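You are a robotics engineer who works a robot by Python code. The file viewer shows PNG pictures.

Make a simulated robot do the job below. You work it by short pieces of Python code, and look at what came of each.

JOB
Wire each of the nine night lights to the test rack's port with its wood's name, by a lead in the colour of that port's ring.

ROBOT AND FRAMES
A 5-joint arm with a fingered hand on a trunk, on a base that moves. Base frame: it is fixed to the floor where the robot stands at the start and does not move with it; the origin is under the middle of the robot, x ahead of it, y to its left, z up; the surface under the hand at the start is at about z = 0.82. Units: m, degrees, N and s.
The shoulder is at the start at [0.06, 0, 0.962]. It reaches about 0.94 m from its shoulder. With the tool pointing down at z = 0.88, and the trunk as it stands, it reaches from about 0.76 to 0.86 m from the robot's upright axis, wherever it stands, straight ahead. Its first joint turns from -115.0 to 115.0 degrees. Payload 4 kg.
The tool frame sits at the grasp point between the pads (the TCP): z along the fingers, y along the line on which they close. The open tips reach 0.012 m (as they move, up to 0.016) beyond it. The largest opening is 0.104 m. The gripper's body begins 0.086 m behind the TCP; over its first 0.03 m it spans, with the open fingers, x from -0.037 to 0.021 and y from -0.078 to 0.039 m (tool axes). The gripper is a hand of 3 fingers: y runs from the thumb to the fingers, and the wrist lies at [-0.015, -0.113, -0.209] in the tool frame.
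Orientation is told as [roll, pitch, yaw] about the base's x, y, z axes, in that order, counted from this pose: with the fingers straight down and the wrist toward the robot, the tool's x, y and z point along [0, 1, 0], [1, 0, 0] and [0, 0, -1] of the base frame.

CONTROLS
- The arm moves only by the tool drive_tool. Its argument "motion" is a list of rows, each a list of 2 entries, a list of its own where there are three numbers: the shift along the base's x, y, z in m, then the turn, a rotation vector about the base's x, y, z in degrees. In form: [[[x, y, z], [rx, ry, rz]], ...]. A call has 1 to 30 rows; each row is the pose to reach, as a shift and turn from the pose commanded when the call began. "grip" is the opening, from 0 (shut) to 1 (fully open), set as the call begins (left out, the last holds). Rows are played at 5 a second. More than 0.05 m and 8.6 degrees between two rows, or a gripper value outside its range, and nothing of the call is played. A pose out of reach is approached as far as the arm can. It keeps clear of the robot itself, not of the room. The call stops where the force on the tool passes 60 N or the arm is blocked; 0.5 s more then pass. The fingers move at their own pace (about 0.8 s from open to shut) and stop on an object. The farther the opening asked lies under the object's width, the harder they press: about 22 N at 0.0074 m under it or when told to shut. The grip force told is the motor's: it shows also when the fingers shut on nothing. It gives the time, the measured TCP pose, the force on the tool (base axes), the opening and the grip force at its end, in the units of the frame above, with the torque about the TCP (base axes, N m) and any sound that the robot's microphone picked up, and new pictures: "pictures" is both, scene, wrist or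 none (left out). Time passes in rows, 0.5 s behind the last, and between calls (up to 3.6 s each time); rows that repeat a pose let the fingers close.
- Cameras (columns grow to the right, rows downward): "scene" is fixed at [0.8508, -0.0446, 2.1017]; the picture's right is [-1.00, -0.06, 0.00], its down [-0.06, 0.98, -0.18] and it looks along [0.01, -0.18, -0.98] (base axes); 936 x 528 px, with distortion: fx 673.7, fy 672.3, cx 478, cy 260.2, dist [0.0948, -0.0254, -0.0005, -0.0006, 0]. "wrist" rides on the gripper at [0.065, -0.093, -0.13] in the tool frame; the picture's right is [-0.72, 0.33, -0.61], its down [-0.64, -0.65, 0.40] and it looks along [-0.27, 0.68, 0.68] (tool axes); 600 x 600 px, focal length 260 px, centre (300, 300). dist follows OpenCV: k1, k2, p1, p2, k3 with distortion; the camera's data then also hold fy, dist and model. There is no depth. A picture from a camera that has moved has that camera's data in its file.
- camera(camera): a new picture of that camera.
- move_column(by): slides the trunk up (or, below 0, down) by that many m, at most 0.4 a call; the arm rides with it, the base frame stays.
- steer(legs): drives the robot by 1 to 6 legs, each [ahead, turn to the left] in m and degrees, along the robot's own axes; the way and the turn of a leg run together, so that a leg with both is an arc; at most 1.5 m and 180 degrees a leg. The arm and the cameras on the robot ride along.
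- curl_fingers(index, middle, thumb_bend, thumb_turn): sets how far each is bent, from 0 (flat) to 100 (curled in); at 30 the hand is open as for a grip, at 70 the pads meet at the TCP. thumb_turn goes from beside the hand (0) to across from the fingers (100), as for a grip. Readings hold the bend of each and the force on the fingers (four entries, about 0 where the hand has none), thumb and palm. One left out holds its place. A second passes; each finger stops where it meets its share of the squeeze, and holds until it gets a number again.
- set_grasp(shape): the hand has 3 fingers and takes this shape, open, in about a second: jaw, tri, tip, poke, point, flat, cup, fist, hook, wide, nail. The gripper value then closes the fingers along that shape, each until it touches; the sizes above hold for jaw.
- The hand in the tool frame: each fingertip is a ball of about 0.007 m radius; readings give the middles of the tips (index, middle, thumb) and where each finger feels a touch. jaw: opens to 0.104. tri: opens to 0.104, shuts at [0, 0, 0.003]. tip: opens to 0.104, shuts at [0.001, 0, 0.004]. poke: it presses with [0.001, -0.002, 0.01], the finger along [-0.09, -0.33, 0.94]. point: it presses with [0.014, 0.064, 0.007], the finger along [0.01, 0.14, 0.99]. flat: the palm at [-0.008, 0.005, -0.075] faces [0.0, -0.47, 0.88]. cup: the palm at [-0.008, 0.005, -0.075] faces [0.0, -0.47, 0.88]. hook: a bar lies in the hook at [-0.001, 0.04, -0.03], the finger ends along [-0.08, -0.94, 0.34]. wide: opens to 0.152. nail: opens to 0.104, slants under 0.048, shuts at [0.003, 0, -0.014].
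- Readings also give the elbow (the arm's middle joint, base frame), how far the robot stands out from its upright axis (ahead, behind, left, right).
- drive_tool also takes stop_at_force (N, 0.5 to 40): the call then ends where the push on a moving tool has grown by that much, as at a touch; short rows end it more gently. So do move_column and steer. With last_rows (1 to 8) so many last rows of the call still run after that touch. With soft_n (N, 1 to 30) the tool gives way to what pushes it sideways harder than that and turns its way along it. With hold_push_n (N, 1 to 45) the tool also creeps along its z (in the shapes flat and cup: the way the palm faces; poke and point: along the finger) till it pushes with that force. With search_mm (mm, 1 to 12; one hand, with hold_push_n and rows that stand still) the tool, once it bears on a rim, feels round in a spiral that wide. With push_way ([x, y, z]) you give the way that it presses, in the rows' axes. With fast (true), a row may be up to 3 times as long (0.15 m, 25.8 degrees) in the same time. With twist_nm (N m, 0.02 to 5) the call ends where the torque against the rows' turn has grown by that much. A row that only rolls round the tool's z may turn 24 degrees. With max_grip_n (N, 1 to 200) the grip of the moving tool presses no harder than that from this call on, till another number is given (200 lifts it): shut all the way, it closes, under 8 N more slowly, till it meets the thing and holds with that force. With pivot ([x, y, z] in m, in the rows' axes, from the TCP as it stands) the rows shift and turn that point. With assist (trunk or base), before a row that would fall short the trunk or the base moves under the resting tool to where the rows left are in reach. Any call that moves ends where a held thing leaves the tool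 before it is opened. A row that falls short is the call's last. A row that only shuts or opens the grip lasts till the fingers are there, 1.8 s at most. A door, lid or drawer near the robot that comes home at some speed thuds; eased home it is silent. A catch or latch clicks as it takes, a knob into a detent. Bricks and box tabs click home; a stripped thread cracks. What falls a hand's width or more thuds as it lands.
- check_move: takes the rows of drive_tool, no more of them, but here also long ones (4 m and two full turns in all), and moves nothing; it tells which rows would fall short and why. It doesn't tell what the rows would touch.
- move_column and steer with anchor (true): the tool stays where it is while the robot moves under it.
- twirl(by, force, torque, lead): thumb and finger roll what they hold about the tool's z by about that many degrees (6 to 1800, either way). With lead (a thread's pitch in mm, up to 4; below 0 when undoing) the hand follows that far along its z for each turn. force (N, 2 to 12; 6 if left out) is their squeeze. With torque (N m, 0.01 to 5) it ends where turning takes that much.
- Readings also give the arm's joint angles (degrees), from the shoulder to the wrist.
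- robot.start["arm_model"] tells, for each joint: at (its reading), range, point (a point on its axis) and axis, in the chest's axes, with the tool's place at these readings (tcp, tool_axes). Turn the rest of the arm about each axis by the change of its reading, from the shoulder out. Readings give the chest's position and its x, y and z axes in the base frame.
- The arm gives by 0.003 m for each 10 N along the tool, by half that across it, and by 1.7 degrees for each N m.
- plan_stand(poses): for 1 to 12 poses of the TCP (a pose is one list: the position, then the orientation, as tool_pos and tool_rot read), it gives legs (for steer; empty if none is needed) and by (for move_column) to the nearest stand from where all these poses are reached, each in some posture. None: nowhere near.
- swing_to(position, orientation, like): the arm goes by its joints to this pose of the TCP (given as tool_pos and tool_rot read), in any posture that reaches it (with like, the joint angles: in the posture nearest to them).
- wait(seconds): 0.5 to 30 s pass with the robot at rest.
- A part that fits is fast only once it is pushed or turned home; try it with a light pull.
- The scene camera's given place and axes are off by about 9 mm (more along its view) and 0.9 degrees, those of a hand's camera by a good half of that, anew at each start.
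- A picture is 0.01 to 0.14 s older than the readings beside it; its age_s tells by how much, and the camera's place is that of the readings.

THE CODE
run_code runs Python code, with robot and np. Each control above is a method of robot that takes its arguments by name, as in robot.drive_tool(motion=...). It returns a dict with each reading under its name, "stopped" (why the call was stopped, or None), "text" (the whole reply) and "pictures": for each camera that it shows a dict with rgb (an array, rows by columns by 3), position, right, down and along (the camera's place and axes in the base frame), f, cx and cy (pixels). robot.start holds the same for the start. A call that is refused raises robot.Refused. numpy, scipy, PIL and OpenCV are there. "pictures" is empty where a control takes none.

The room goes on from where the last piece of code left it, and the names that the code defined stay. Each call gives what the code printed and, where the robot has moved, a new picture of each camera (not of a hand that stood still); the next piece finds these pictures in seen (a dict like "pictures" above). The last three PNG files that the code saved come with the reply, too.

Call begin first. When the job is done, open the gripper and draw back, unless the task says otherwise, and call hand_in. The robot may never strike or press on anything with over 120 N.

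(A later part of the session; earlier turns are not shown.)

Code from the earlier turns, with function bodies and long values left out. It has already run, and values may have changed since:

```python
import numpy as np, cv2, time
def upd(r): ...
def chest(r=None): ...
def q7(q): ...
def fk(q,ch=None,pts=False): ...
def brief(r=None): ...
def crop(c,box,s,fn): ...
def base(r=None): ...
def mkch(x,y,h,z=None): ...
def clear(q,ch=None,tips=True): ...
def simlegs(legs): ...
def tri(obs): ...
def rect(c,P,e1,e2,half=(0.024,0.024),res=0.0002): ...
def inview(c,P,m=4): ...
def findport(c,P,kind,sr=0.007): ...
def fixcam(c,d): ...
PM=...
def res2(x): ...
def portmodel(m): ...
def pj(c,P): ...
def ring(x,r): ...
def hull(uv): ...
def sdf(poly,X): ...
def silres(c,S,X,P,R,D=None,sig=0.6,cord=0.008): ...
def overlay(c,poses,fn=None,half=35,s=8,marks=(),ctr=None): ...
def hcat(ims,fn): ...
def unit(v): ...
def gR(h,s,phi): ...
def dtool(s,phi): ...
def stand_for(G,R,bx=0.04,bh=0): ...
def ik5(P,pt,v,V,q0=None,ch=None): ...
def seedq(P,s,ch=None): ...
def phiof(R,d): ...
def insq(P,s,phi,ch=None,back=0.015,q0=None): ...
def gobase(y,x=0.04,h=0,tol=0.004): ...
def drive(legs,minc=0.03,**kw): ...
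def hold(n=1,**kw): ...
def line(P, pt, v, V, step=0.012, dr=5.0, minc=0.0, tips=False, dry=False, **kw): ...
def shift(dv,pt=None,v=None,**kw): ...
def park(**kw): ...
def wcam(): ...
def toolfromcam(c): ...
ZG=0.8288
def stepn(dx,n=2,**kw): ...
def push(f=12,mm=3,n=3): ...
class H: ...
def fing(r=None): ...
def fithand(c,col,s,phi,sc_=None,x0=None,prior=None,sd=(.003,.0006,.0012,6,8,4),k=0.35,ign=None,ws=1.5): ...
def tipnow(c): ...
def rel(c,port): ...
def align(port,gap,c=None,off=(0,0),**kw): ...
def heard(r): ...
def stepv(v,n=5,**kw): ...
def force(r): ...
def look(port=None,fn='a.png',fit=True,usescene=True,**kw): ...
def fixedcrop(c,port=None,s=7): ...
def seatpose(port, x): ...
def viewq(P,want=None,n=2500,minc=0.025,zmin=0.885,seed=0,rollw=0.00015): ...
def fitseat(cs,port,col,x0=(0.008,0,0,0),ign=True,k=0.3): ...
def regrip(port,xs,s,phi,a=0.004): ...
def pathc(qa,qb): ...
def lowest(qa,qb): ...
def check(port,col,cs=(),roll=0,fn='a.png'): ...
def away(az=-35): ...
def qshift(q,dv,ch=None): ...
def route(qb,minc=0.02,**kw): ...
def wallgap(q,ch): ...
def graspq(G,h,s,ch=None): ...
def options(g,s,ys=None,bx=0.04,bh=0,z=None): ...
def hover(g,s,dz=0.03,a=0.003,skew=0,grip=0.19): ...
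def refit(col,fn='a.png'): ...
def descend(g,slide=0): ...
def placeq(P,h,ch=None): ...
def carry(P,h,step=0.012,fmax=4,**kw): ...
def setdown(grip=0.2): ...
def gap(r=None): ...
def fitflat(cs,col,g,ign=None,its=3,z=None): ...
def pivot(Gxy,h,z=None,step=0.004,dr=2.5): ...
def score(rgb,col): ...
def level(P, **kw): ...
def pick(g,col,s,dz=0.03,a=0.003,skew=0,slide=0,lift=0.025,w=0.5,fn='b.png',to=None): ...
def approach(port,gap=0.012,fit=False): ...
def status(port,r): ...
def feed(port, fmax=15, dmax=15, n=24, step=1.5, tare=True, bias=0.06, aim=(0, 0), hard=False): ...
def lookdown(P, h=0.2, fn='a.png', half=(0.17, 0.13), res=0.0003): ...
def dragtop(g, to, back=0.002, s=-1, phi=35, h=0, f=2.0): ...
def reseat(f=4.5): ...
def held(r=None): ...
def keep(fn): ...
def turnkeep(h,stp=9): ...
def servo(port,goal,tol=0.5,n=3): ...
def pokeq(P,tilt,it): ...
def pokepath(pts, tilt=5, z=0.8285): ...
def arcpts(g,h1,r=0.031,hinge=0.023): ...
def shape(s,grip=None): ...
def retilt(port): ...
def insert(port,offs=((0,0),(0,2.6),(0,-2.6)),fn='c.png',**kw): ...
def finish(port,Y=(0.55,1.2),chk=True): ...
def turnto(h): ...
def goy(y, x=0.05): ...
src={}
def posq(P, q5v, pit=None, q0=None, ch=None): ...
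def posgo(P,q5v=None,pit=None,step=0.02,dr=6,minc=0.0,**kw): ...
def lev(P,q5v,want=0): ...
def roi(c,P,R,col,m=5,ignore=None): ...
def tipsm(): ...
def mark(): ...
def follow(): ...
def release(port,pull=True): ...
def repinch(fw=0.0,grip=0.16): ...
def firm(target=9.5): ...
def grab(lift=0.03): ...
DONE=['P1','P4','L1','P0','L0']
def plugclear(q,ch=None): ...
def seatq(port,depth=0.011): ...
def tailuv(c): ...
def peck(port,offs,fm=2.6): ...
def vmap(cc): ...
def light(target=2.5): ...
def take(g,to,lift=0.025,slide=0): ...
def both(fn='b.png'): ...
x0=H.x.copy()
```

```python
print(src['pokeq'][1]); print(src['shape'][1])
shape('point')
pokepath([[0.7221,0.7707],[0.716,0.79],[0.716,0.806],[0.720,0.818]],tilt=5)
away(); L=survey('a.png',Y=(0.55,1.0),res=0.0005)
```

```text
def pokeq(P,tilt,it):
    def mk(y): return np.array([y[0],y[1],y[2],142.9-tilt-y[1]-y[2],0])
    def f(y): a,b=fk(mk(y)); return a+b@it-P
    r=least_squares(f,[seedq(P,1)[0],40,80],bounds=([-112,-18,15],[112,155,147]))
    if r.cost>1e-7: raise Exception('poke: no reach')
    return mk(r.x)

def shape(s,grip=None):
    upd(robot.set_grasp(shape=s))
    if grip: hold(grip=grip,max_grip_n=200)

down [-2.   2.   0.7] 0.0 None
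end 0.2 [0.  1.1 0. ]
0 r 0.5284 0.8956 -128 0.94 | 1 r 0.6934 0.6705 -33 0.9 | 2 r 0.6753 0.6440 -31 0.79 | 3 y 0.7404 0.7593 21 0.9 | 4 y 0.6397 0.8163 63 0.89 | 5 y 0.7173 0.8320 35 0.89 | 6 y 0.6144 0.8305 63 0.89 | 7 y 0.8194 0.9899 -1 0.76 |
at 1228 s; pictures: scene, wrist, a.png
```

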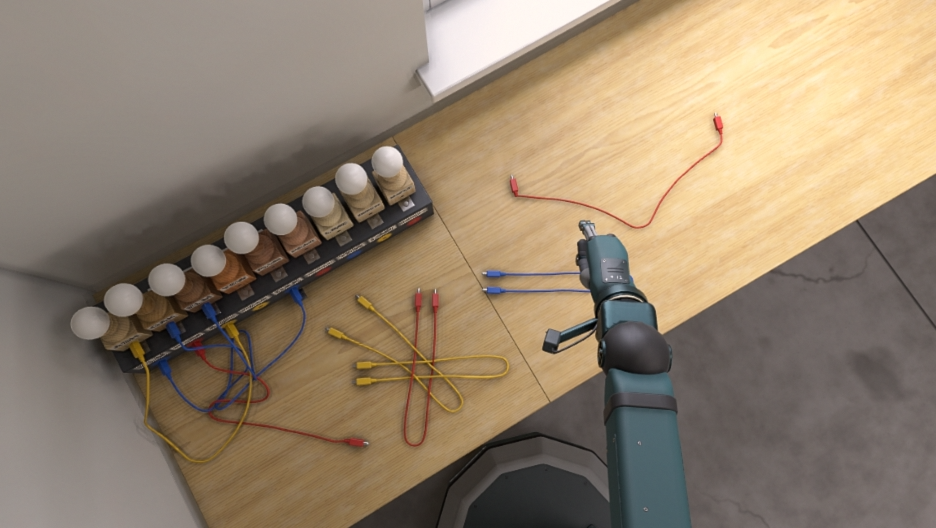

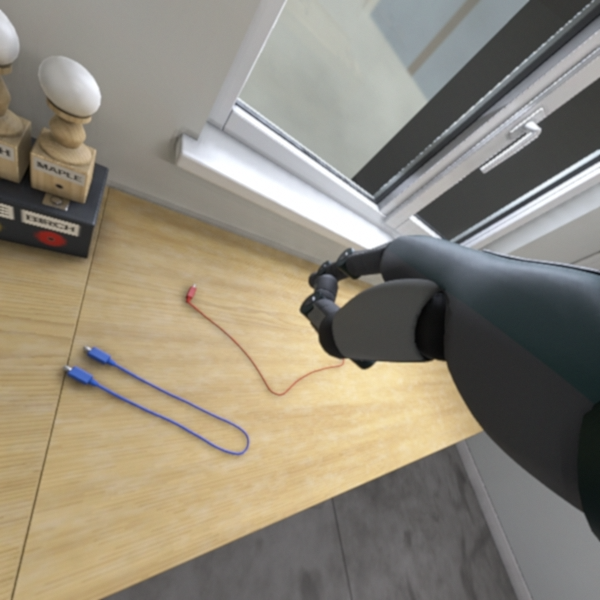

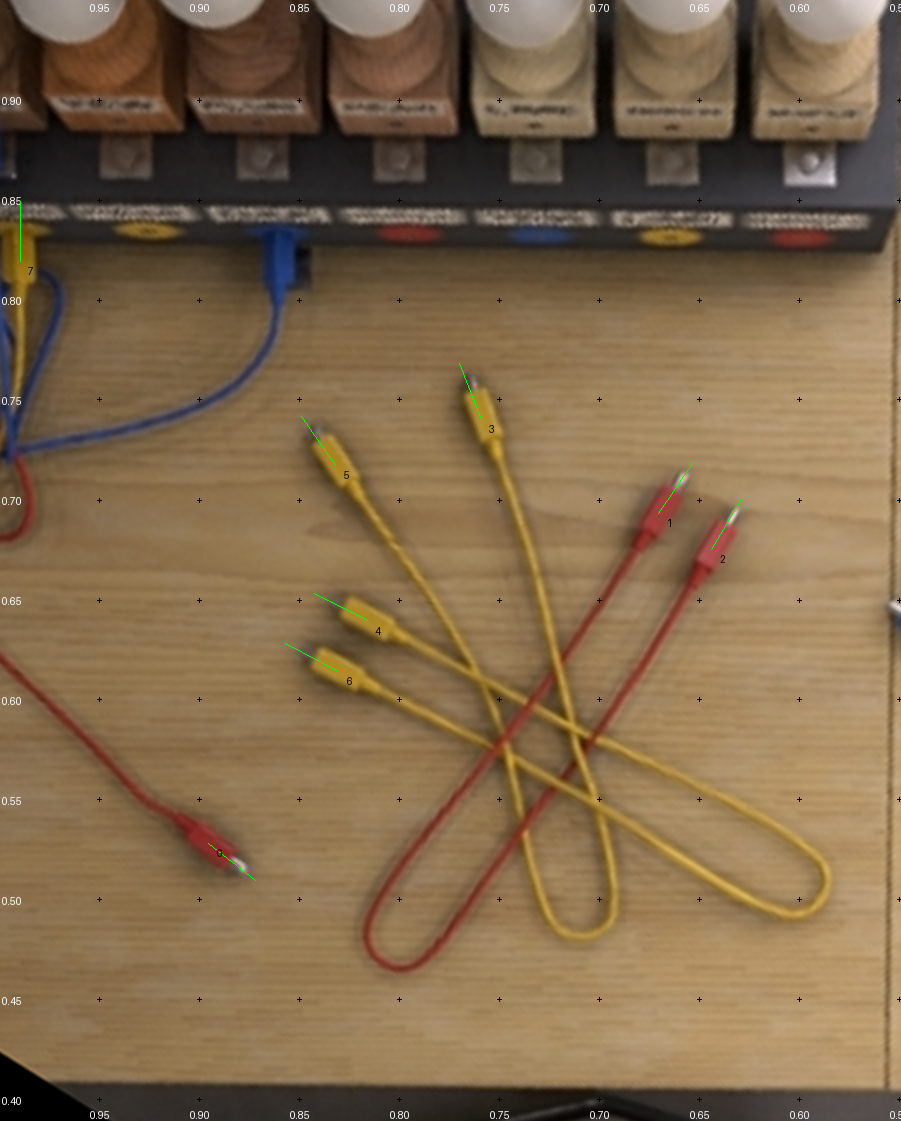

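```python
def arc(c0,r,a0,a1,n=5): return [np.array(c0)+r*np.array([np.cos(a),np.sin(a)]) for a in np.radians(np.linspace(a0,a1,n))]
pokepath(arc([0.60,0.715],0.155,25.5,0),tilt=5)
pokepath(arc([0.60,0.755],0.148,41.5,6),tilt=5)
away(); L=survey('a.png',Y=(0.55,1.0),res=0.0005)
```

```text
down [-0.3 -0.1  0.3] 0.0 None
end 0.1 [-1.5 -0.8 -0.6]
down [-2.2 -0.7 -0.1] 0.0 None
end 0.1 [0.3 0.9 0. ]
0 r 0.5284 0.8956 -129 0.94 | 1 r 0.6753 0.6436 -29 0.91 | 2 r 0.6934 0.6705 -34 0.89 | 3 y 0.6391 0.8152 64 0.9 | 4 y 0.7385 0.7589 -9 0.89 | 5 y 0.6145 0.8305 63 0.88 | 6 y 0.7455 0.7029 -9 0.85 | 7 y 0.8194 0.9899 -1 0.76 |
at 1255 s; pictures: scene, wrist, a.png
```

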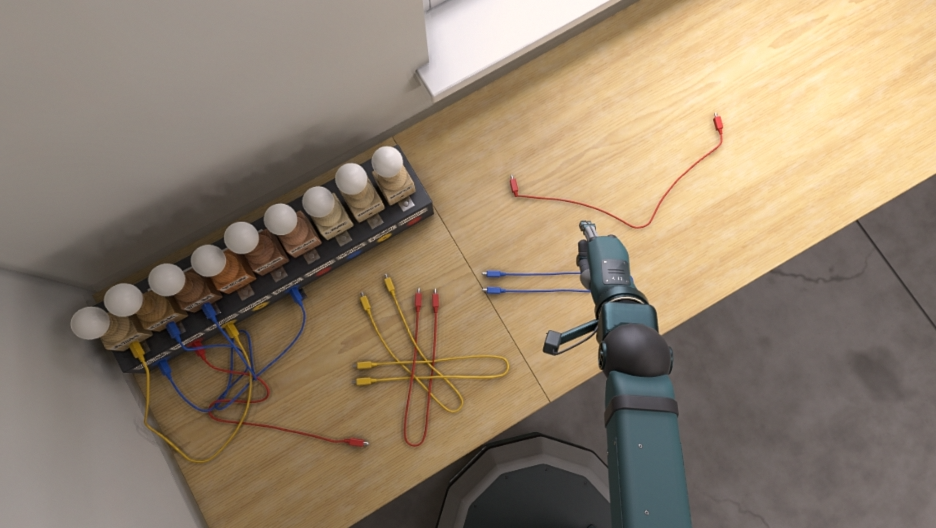

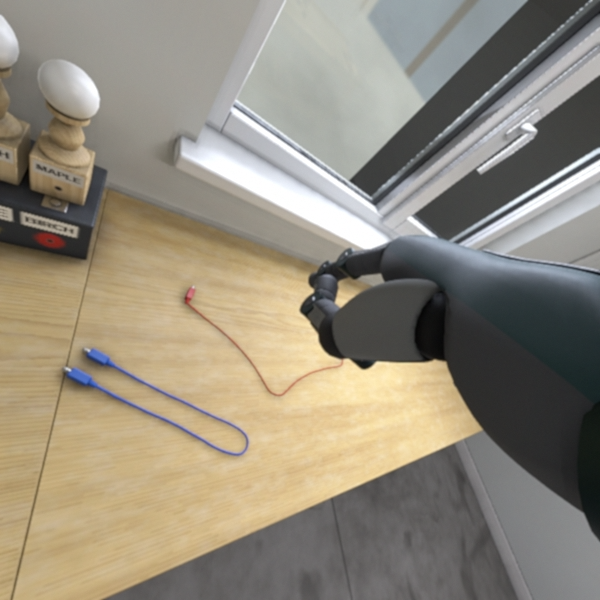

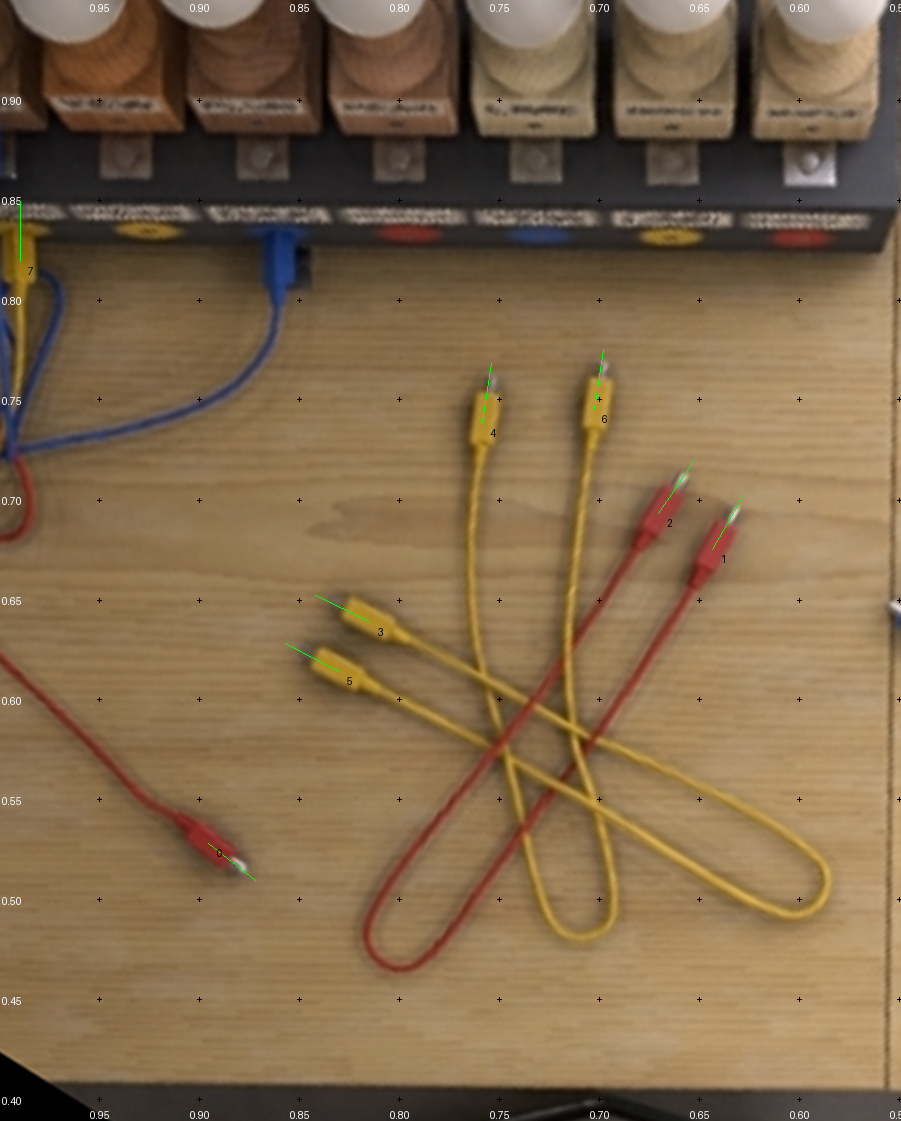

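```python
shape('tip',0.19)
g,e=fitflat(scene(),'y',L[4][1]); print(g)
for y in(0.44,0.40,0.36,0.32):
  for z in(1.115,1.0):
    ch=mkch(0.05,y,30,z)
    for sk in(0,-7):
        q,phi=graspq(np.r_[g[:2],ZG],g[2]+sk,-1,ch)
        if q is None: print(y,z,sk,None); continue
        q2,e=insq(PM['P3'],-1,phi,ch,back=0.014)
        print(y,z,sk,q.round(0),round(phi),clear(q,ch,False)[:2],'| P3',q2.round(0),e<1e-4,clear(q2,ch,False)[:2],plugclear(q2,ch)[:2],round(np.degrees(np.arcsin(-fk(q2,ch)[1][2,1]))))
```

```text
[ 0.7385  0.7589 -8.5173]
0.44 1.115 0 None
0.44 1.115 -7 [  3.  58.  96. -37. -68.] 56 (0.0051, 'bench') | P3 [ -5.  76.  45.   5. -81.] True (0.0194, 'rack2') (0.0187, 'P2') 15
0.44 1.0 0 None
0.44 1.0 -7 [  3.  43. 101. -27. -68.] 56 (0.0051, 'bench') | P3 [ -5.  64.  49.  12. -81.] True (0.0194, 'rack2') (0.0187, 'P2') 15
0.4 1.115 0 [  0.  65.  93. -53. -79.] 71 (-0.024, 'bench') | P3 [ -7.  81.  47. -21. -82.] True (-0.0053, 'bench') (0.0222, 'P2') 4
0.4 1.115 -7 [  1.  59.  89. -26. -62.] 49 (0.0093, 'bench') | P3 [ -7.  90.  15.  23. -74.] False (0.0194, 'rack2') (0.02, 'P2') 11
0.4 1.0 0 [  0.  48. 101. -45. -79.] 71 (-0.024, 'bench') | P3 [ -7.  66.  57. -15. -82.] True (-0.0053, 'bench') (0.0222, 'P2') 4
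0.4 1.0 -7 [  1.  44.  94. -16. -62.] 49 (0.0093, 'bench') | P3 [ -7.  80.  15.  34. -75.] False (0.0186, 'rack2') (0.0189, 'P2') 13
0.36 1.115 0 [ -2.  63.  88. -37. -71.] 60 (-0.0063, 'bench') | P3 [ -9.  94.  15.   7. -74.] False (0.0201, 'rack2') (0.0227, 'P2') 4
0.36 1.115 -7 [ -2.  60.  82. -17. -58.] 44 (0.0104, 'bench') | P3 [ -8.  92.  15.  12. -62.] False (0.0236, 'rack2') (0.0262, 'P4') -2
0.36 1.0 0 [ -2.  48.  94. -28. -71.] 60 (-0.0064, 'bench') | P3 [ -9.  74.  34.   8. -75.] True (0.0199, 'rack2') (0.0224, 'P2') 4
0.36 1.0 -7 [ -2.  47.  86.  -7. -58.] 44 (0.0104, 'bench') | P3 [ -8.  82.  15.  25. -64.] False (0.0212, 'rack2') (0.0254, 'P2') 1
0.32 1.115 0 [ -5.  64.  80. -25. -66.] 53 (0.0083, 'bench') | P3 [-10.  97.  15.  -8. -54.] False (0.0002, 'bench') (0.021, 'P4') -18
0.32 1.115 -7 [ -4.  63.  74.  -9. -54.] 40 (0.0114, 'bench') | P3 [-10.  95.  15.  -1. -48.] False (0.021, 'bench') (0.022, 'P4') -19
0.32 1.0 0 [ -5.  50.  85. -16. -66.] 53 (0.0083, 'bench') | P3 [-10.  85.  15.  10. -61.] False (0.0141, 'bench') (0.0248, 'P4') -9
0.32 1.0 -7 [ -4.  50.  77.   1. -54.] 40 (0.0114, 'bench') | P3 [-10.  84.  15.  13. -52.] False (0.0238, 'rack2') (0.0238, 'P4') -13
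at 1257 s; pictures: scene, wrist
```

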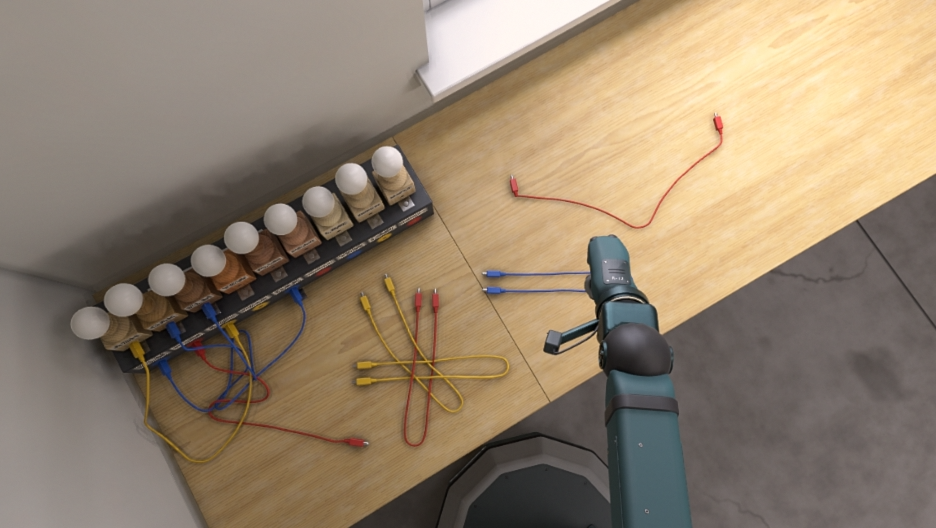

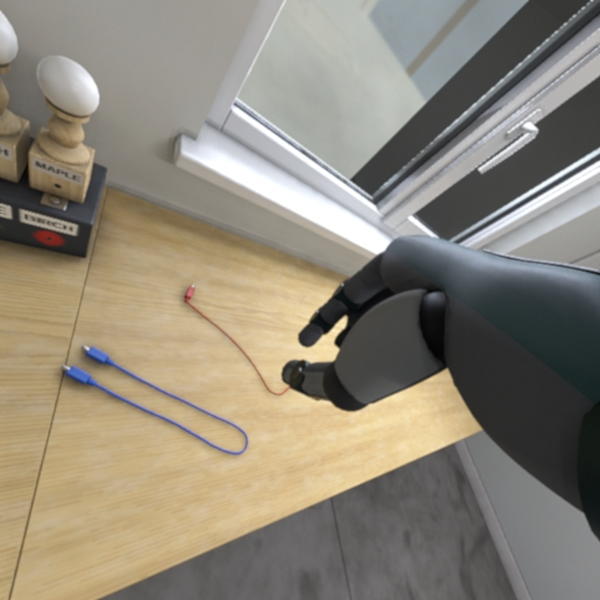

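```python
def table(port,s,phi,bh=90,bx=0.052,zs=(0.96,1.03,1.1)):
    for z in zs:
        o=[]
        for dy in(0.45,0.4,0.35,0.3,0.25,0.2,0.1) if s<0 else(0,-0.1,-0.15,-0.2):
            y=PM[port][1]-dy; ch=mkch(bx,y,bh,z); q,e=insq(PM[port],s,phi,ch,back=0.014)
            o.append('%.2f:'%dy+('--' if e>1e-4 else 'r%d q3=%d c%d'%(np.degrees(np.arcsin(-fk(q,ch)[1][2,1])),q[2],1000*clear(q,ch,False)[0])))
        print(port,s,phi,z,' | '.join(o))
table('P3',-1,45); table('L5',-1,45); table('L5',-1,40); table('L5',-1,45,bh=20)
```

```text
P3 -1 45 0.96 0.45:-- | 0.40:-- | 0.35:r28 q3=34 c16 | 0.30:r31 q3=44 c16 | 0.25:r34 q3=51 c16 | 0.20:r36 q3=56 c16 | 0.10:r42 q3=61 c16
P3 -1 45 1.03 0.45:-- | 0.40:r26 q3=19 c16 | 0.35:r28 q3=38 c16 | 0.30:r31 q3=47 c16 | 0.25:r34 q3=54 c16 | 0.20:r36 q3=58 c16 | 0.10:r42 q3=64 c16
P3 -1 45 1.1 0.45:-- | 0.40:-- | 0.35:r28 q3=37 c16 | 0.30:r31 q3=46 c16 | 0.25:r34 q3=53 c16 | 0.20:r36 q3=58 c16 | 0.10:r42 q3=63 c16
L5 -1 45 0.96 0.45:-- | 0.40:-- | 0.35:-- | 0.30:-- | 0.25:-- | 0.20:r37 q3=29 c5 | 0.10:r42 q3=40 c3
L5 -1 45 1.03 0.45:-- | 0.40:-- | 0.35:-- | 0.30:-- | 0.25:r34 q3=31 c6 | 0.20:r37 q3=40 c5 | 0.10:r42 q3=48 c3
L5 -1 45 1.1 0.45:-- | 0.40:-- | 0.35:-- | 0.30:r32 q3=23 c7 | 0.25:r34 q3=36 c6 | 0.20:r37 q3=43 c5 | 0.10:r42 q3=51 c3
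L5 -1 40 0.96 0.45:-- | 0.40:-- | 0.35:-- | 0.30:-- | 0.25:-- | 0.20:-- | 0.10:r40 q3=24 c4
L5 -1 40 1.03 0.45:-- | 0.40:-- | 0.35:-- | 0.30:-- | 0.25:-- | 0.20:r36 q3=25 c6 | 0.10:r40 q3=38 c4
L5 -1 40 1.1 0.45:-- | 0.40:-- | 0.35:-- | 0.30:-- | 0.25:r34 q3=16 c7 | 0.20:r36 q3=32 c6 | 0.10:r40 q3=42 c4
L5 -1 45 0.96 0.45:-- | 0.40:-- | 0.35:r26 q3=32 c9 | 0.30:r28 q3=44 c8 | 0.25:r31 q3=51 c7 | 0.20:r34 q3=57 c6 | 0.10:r39 q3=64 c4
L5 -1 45 1.03 0.45:-- | 0.40:r23 q3=25 c10 | 0.35:r26 q3=42 c9 | 0.30:r28 q3=51 c8 | 0.25:r31 q3=57 c7 | 0.20:r34 q3=62 c6 | 0.10:r39 q3=69 c4
L5 -1 45 1.1 0.45:-- | 0.40:r23 q3=31 c10 | 0.35:r26 q3=45 c9 | 0.30:r28 q3=54 c8 | 0.25:r31 q3=60 c7 | 0.20:r34 q3=65 c6 | 0.10:r39 q3=71 c4
at 1257 s; pictures: none, as the robot has not moved
```

```python
for y in(0.30,0.26,0.22,0.18):
    for sk in(0,-5): print(sk,end=' '); options(g+[0,0,sk],-1,ys=[y],bx=0.05,bh=90,z=1.06)
turnto(90); print(base())
```

```text
0 0.3 (array([ 58.,  63.,  75., -25., -71.]), np.float64(60.9), (-0.0079, 'bench', 0))
-5 0.3 (array([ 58.,  62.,  68.,  -8., -62.]), np.float64(48.0), (0.0095, 'bench', 10))
0 0.26 (array([ 56.,  66.,  65., -12., -66.]), np.float64(54.0), (0.0081, 'bench', 10))
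-5 0.26 (array([ 56.,  67.,  57.,   2., -58.]), np.float64(43.4), (0.0105, 'bench', 10))
0 0.22 (array([ 53.,  71.,  52.,  -0., -62.]), np.float64(48.7), (0.0094, 'bench', 10))
-5 0.22 (array([ 54.,  73.,  42.,  12., -54.]), np.float64(39.6), (0.0113, 'bench', 10))
0 0.18 (array([ 51.,  80.,  31.,  14., -59.]), np.float64(44.5), (0.0103, 'bench', 10))
-5 0.18 None
(np.float64(0.050049143818865924), np.float64(0.7204895094329955), np.float64(90.37337637207244))
at 1265 s; pictures: scene, wrist
```

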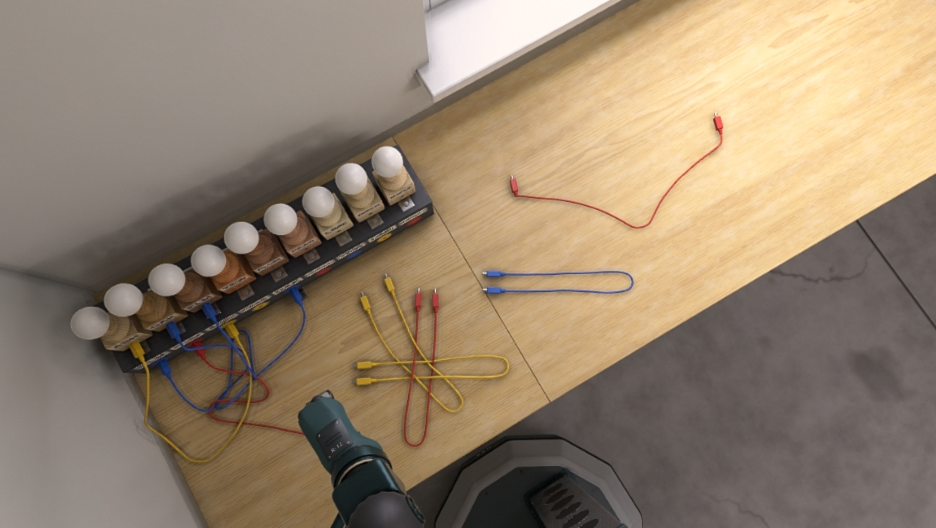

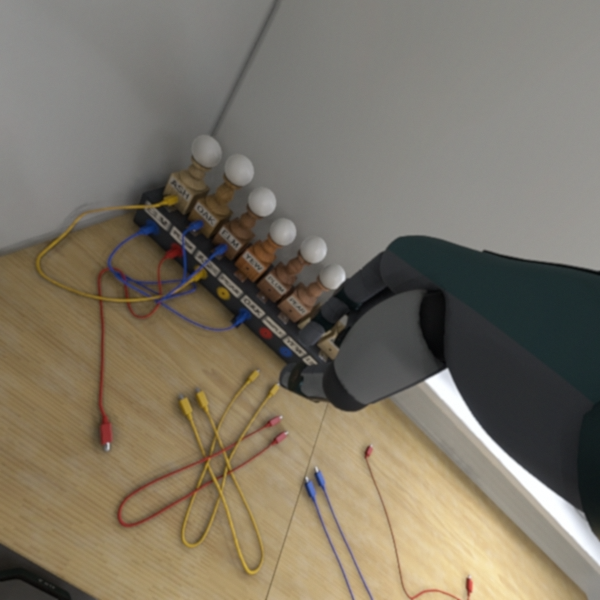

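```python
goy(0.22); upd(robot.move_column(by=1.07-chest()[1][2] if False else -0.05)); brief()
options(g+[0,0,-2],-1); hover(g,-1,a=0.002,skew=-2); g2=refit('y')
```

```text
base [ 0.054  0.22  90.418]
t 1269.6 stop None | p [0.5656 0.3421 1.1306] q [ 85.   -0.3 108.4  30.    0.1] F [ 0.8  0.3 -0.2] w 0.0196 g 0.1 | chest [0.0531 0.2188 1.0649] 90.42 
None (array([ 54.,  72.,  48.,   5., -58.]), np.float64(44.4), (0.0103, 'bench', 10))
hover [ 54.  68.  50.   7. -58.] phi 44.2
refit [ 0.7392  0.7572 -9.5124] d [ 0.7 -1.6 -1. ] 0.117 3
at 1275 s; pictures: scene, wrist, a.png
```

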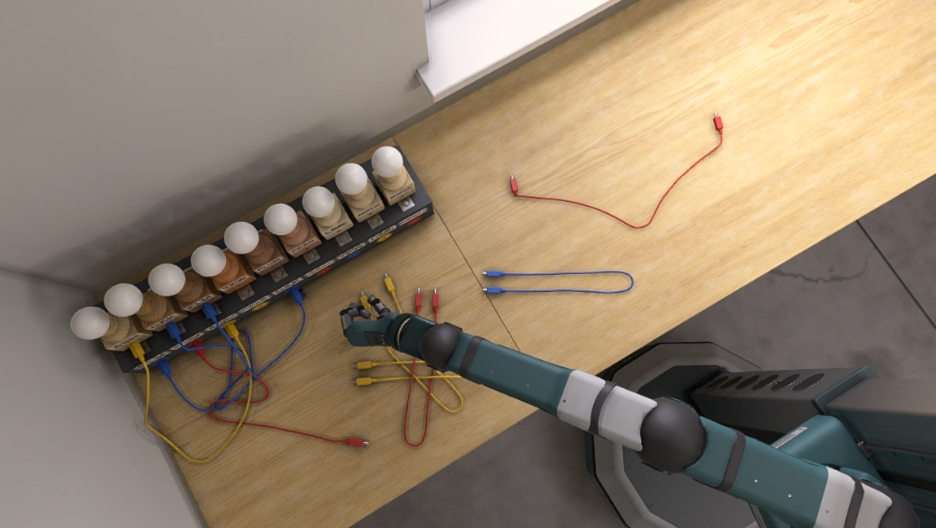

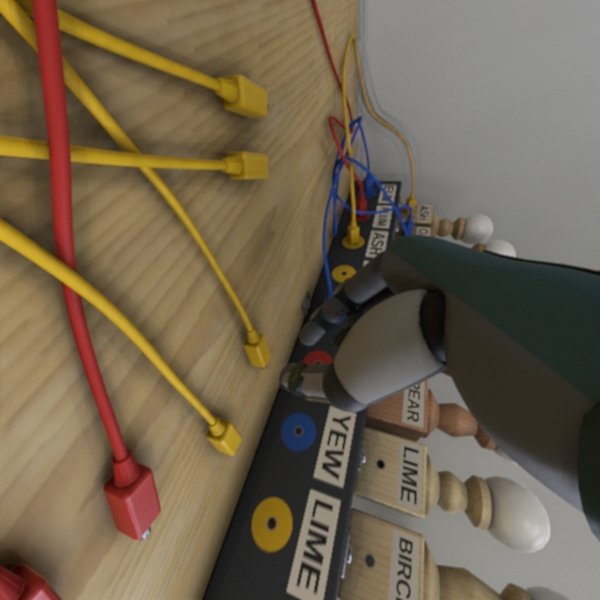

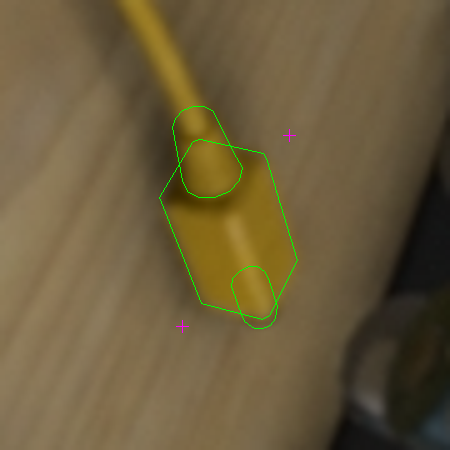

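```python
take(0.5*H.g+0.5*g2,None)
```

```text
down k 3 err along,left,up [-0.  -0.2 -0.1] [2.2, 0.0, 0.0, 0.1, 0.1, 0.0]
  w 0.0077 g 10.0 ff 9.6 9.7 tips [0.0007, 0.0104, 0.0041] [-0.0003, -0.0125, 0.0028] touch [[0.0009, 0.0051, 0.0042], None, [0.0003, -0.0074, 0.0036]] F [ 0.3  0.4 -0.1]
nominal a,l,u [ 2.   0.  -1.6] r,p,y [0. 0. 0.] | fit a,l,u [ 3.1 -0.8 -1.7] r,p,y [ 5.3 -1.2  2.1] 0.191
at 1286 s; pictures: scene, wrist, b.png
```

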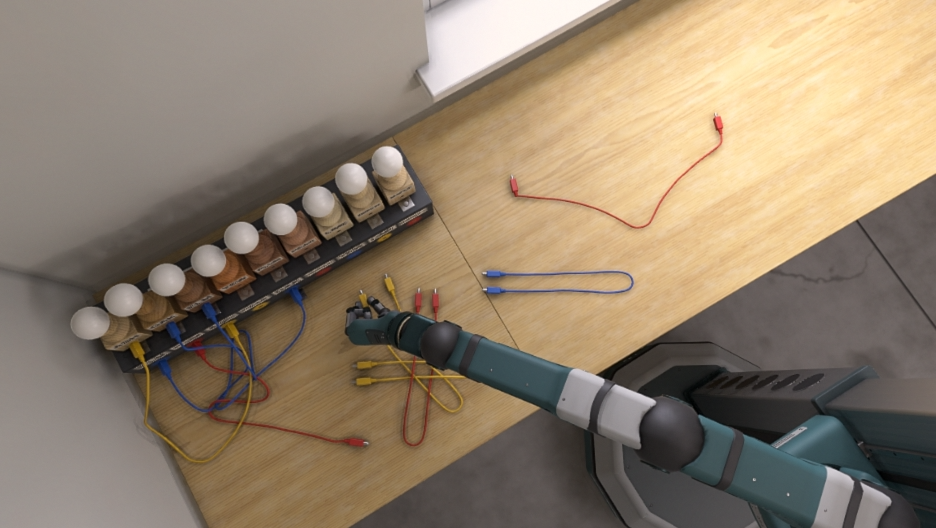

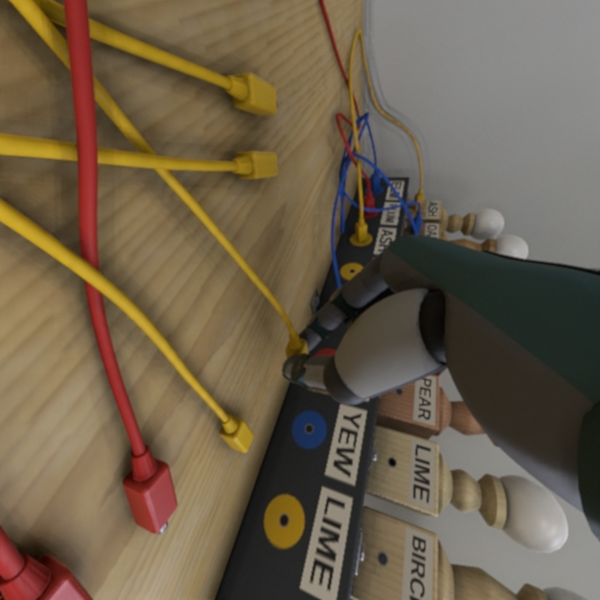

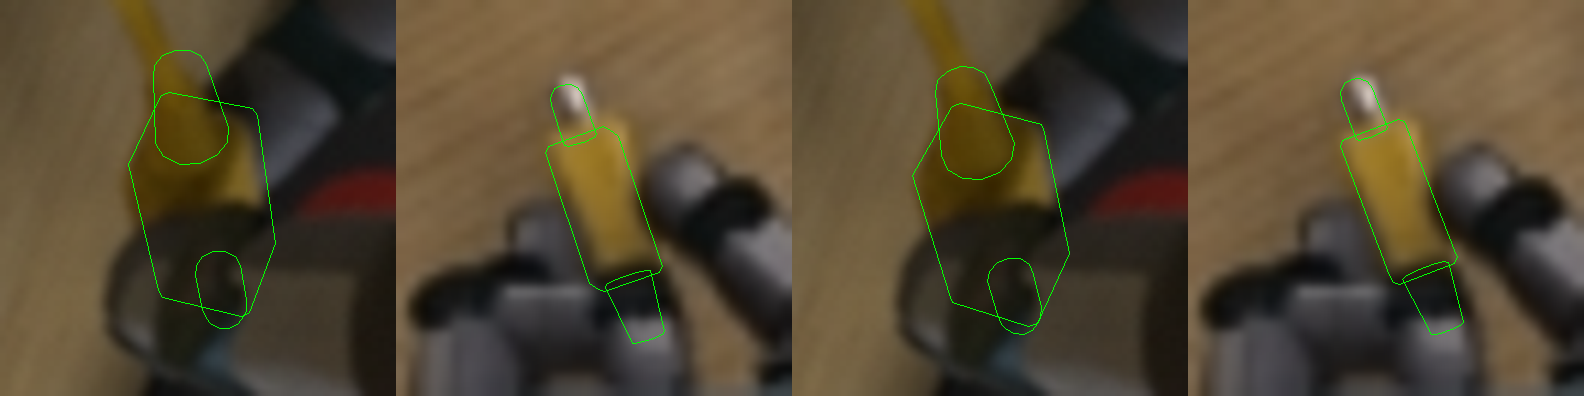

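```python
code='''
def creep(y,P,stp=0.1):
    # drive along the bench in steps, the held plug staying within half a step of P
    n=int(np.ceil(abs(y-base()[1])/stp))
    for k in range(n):
        d=(y-base()[1])/(n-k); posgo(np.array(P)-[0,d/2,0],step=0.015); drive([[d/np.sin(np.radians(base()[2])),0]],minc=0.0)
    print('base',np.round(base(),3),held())
'''
exec(code); open('/workdir/lib34.py','a').write(code)
H.x=np.array([0.0033,-0.0009,-0.0018,2,-1,0.5]); H.x0=H.x.copy(); t00=tailuv(wcam())
creep(0.63,[0.725,0.81,0.875])
carry([0.75,0.89,0.875],-8); follow(); print(tailuv(wcam())-t00)
s_=scene(); top(s_,'a.png',Y=(0.55,1.05),X=(0.42,0.88),res=0.0006); q=seatq('P3')
```

```text
at [0.724 0.767 0.877] heading -9 pitch 1 roll 0 F [ 0.7  0.5 -0.6] True
at [0.725 0.769 0.875] heading -14 pitch 1 roll 0 F [-0.6 -0.5  0.2] True
at [0.723 0.77  0.877] heading -19 pitch 1 roll 0 F [ 0.4 -0.  -0.8] True
at [0.727 0.768 0.876] heading -25 pitch 1 roll -0 F [-0.6  0.  -0.8] True
at [0.725 0.768 0.875] heading -31 pitch 1 roll 0 F [-0.1 -0.  -0.2] True
base [ 0.05   0.63  90.373] True
carried F [-0.5 -0.9 -0.4] w 0.0062 
follow a,l,u [ 2.8 -0.6 -2.9] r,p,y [ 2.  -1.   0.5]
[-1.3599  0.356 ]
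seat q [ 71.  68.  44.  32. -94.] True (0.0155, 'rack2', 12) (0.0093, 'P2', 9)
at 1304 s; pictures: scene, wrist, a.png
```

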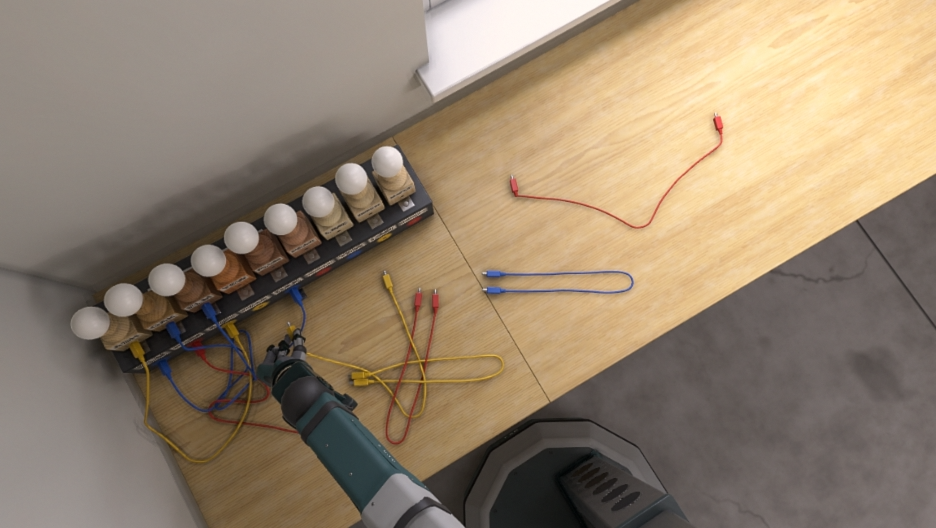

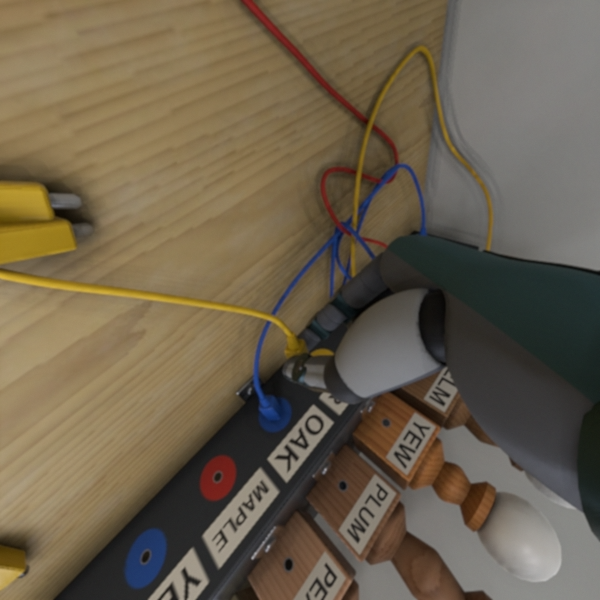

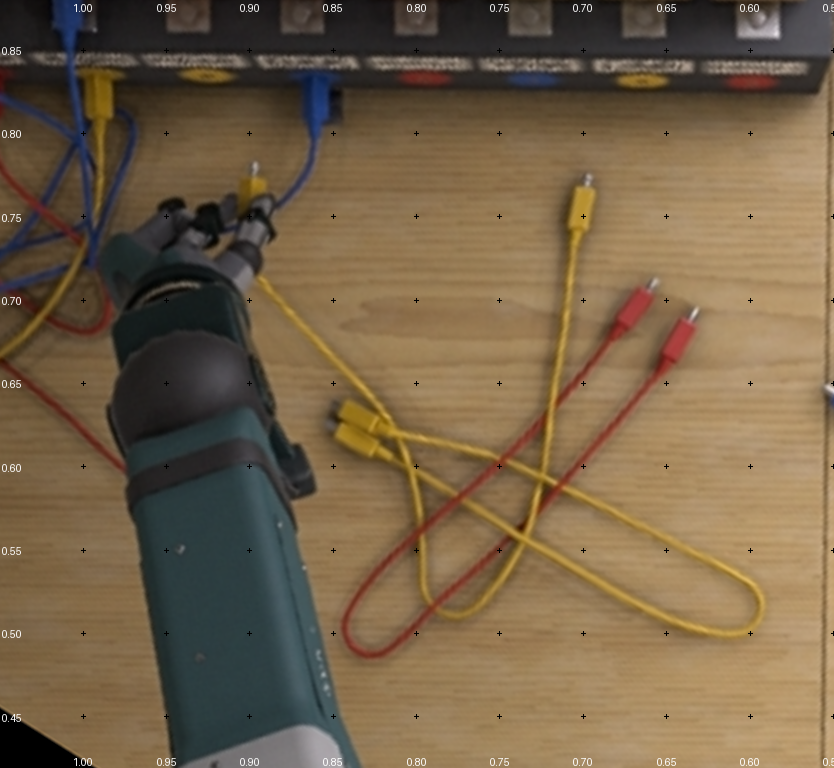

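```python
carry([0.785,0.915,0.862],-2); approach('P3',0.012); hold(2); follow(); print(tailuv(wcam())-t00)
c,_=look('P3',fit=False)
```

```text
carried F [-0.   0.1  0.2] w 0.0068 
at port q [ 70.1  61.8  56.7  25.7 -93.1] roll 31
  w 0.0061 g 9.8 ff 9.7 9.7 tips [0.0007, 0.0102, 0.0034] [-0.0002, -0.0115, 0.0024] touch [[-0.0004, 0.0046, 0.0042], None, [-0.0003, -0.007, 0.0026]] F [-0.8  0.1 -0.8]
follow a,l,u [ 2.9 -0.5 -1.4] r,p,y [ 2.  -1.   0.5]
[-1.8772  0.2527]
tip [-13.    1.1   1.4] yaw,pitch [0.1 0.2] ['L3', 'L4', 'P5']
at 1307 s; pictures: scene, wrist, a.png
```

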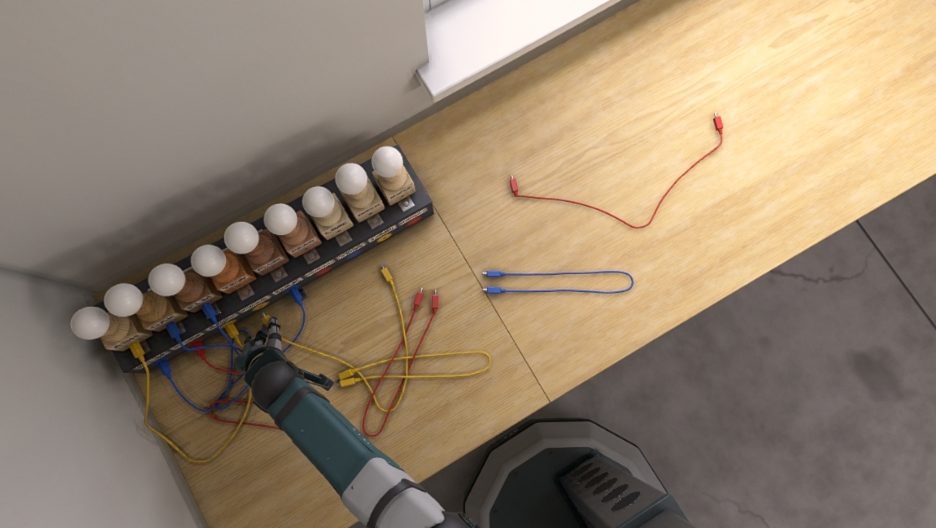

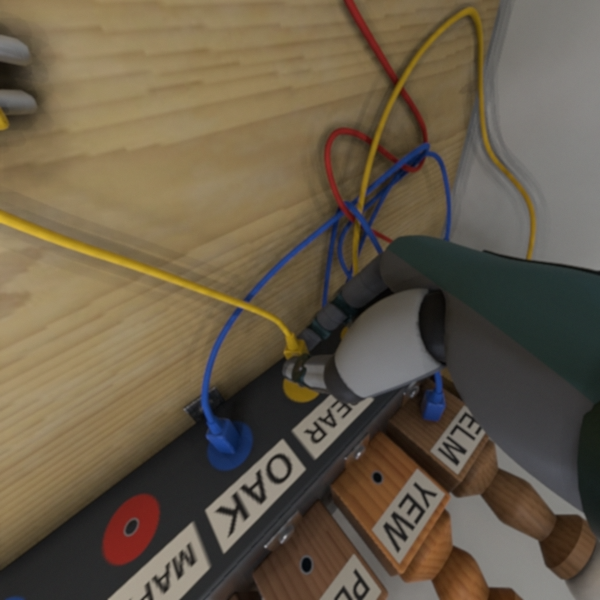

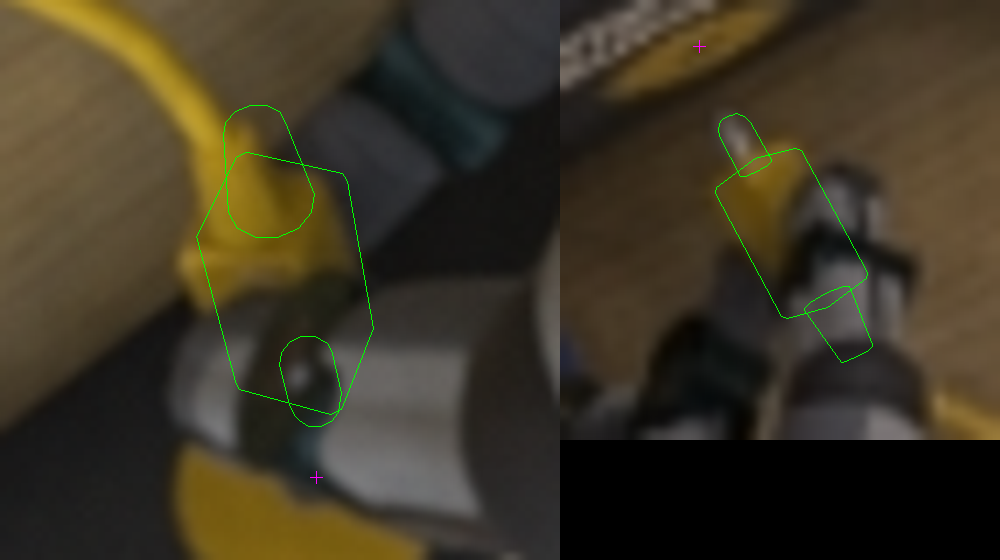

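```python
H.x=np.array([0.003,-0.0008,-0.002,2,-2.5,1])
ok=insert('P3',offs=((0,0),(0,-2.6),(0,2.6)))
```

```text
[0. 0.] -0.5(-0.7,0.3) F-0.0(-0.2,0.3) t-0.1,-0.2 | -0.2(0.3,0.2) F0.0(-0.1,0.1) t-0.1,-0.3 | 0.6(-0.0,-0.1) F-1.0(-0.0,-0.5) t0.1,-0.6 | 1.4(-0.2,-0.1) F-1.8(0.9,-0.5) t-0.4,-0.2 | 1.9(0.4,0.4) F-3.2(0.3,-0.6) t0.0,-0.6
[-0.6 -2.2] -0.4(0.4,-1.9) F-1.1(-0.6,0.2) t-0.8,0.7 | 0.5(-0.8,-2.5) F-0.7(-1.3,1.8) t-1.3,1.0 | 0.9(0.1,-3.4) F-2.8(-0.9,0.7) t-1.0,0.3 | 0.9(-0.4,-3.0) F-2.5(-0.1,-0.0) t-0.9,0.3 | 1.5(-0.4,-2.8) F-3.9(-0.1,0.6) t-0.9,0.3
-1.7(0.2,2.8) F-2.2(0.1,-0.3) t-1.3,1.8 | -1.0(-0.0,3.1) F-5.8(-0.2,-0.1) t-1.4,2.3
plug turned in the pinch
MISSED
at 1330 s; pictures: scene, wrist
```

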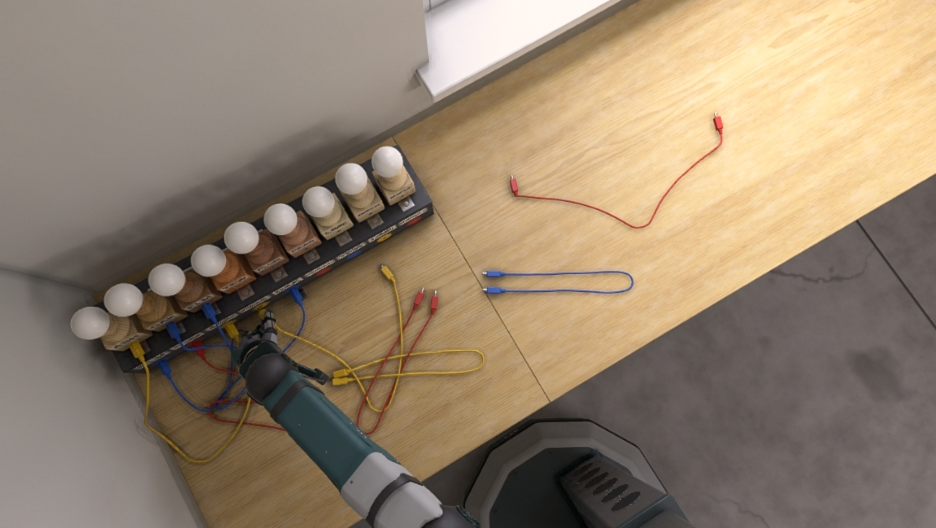

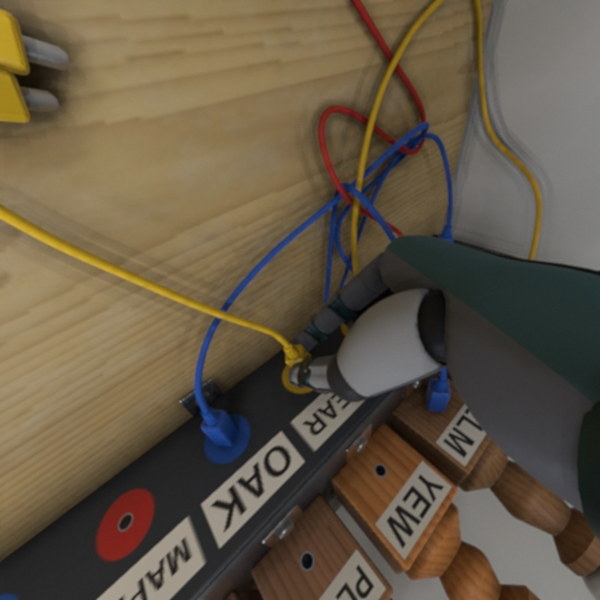

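```python
stepv([-8,0,0],3); fing(); c,_=look('P3',fit=False); H.xp=H.x.copy(); both()
```

```text
w 0.0001 g 9.8 ff 13.0 13.0 tips [0.0003, 0.0083, 0.0042] [-0.0051, -0.0118, 0.0039] touch [[-0.0011, 0.0035, 0.0044], None, [-0.0031, -0.0072, 0.004]] F [ 0.5 -0.2  0.4]
tip [-11.2   0.4   1.7] yaw,pitch [ 0.3 -0.2] ['L3', 'L4', 'P5']
nominal a,l,u [ 3.  -0.8 -2. ] r,p,y [ 2.  -2.5  1. ] | fit a,l,u [ 6.5 -1.7 -1.1] r,p,y [  7.  -18.1   4.3] 0.129
at 1331 s; pictures: scene, wrist, a.png, b.png
```

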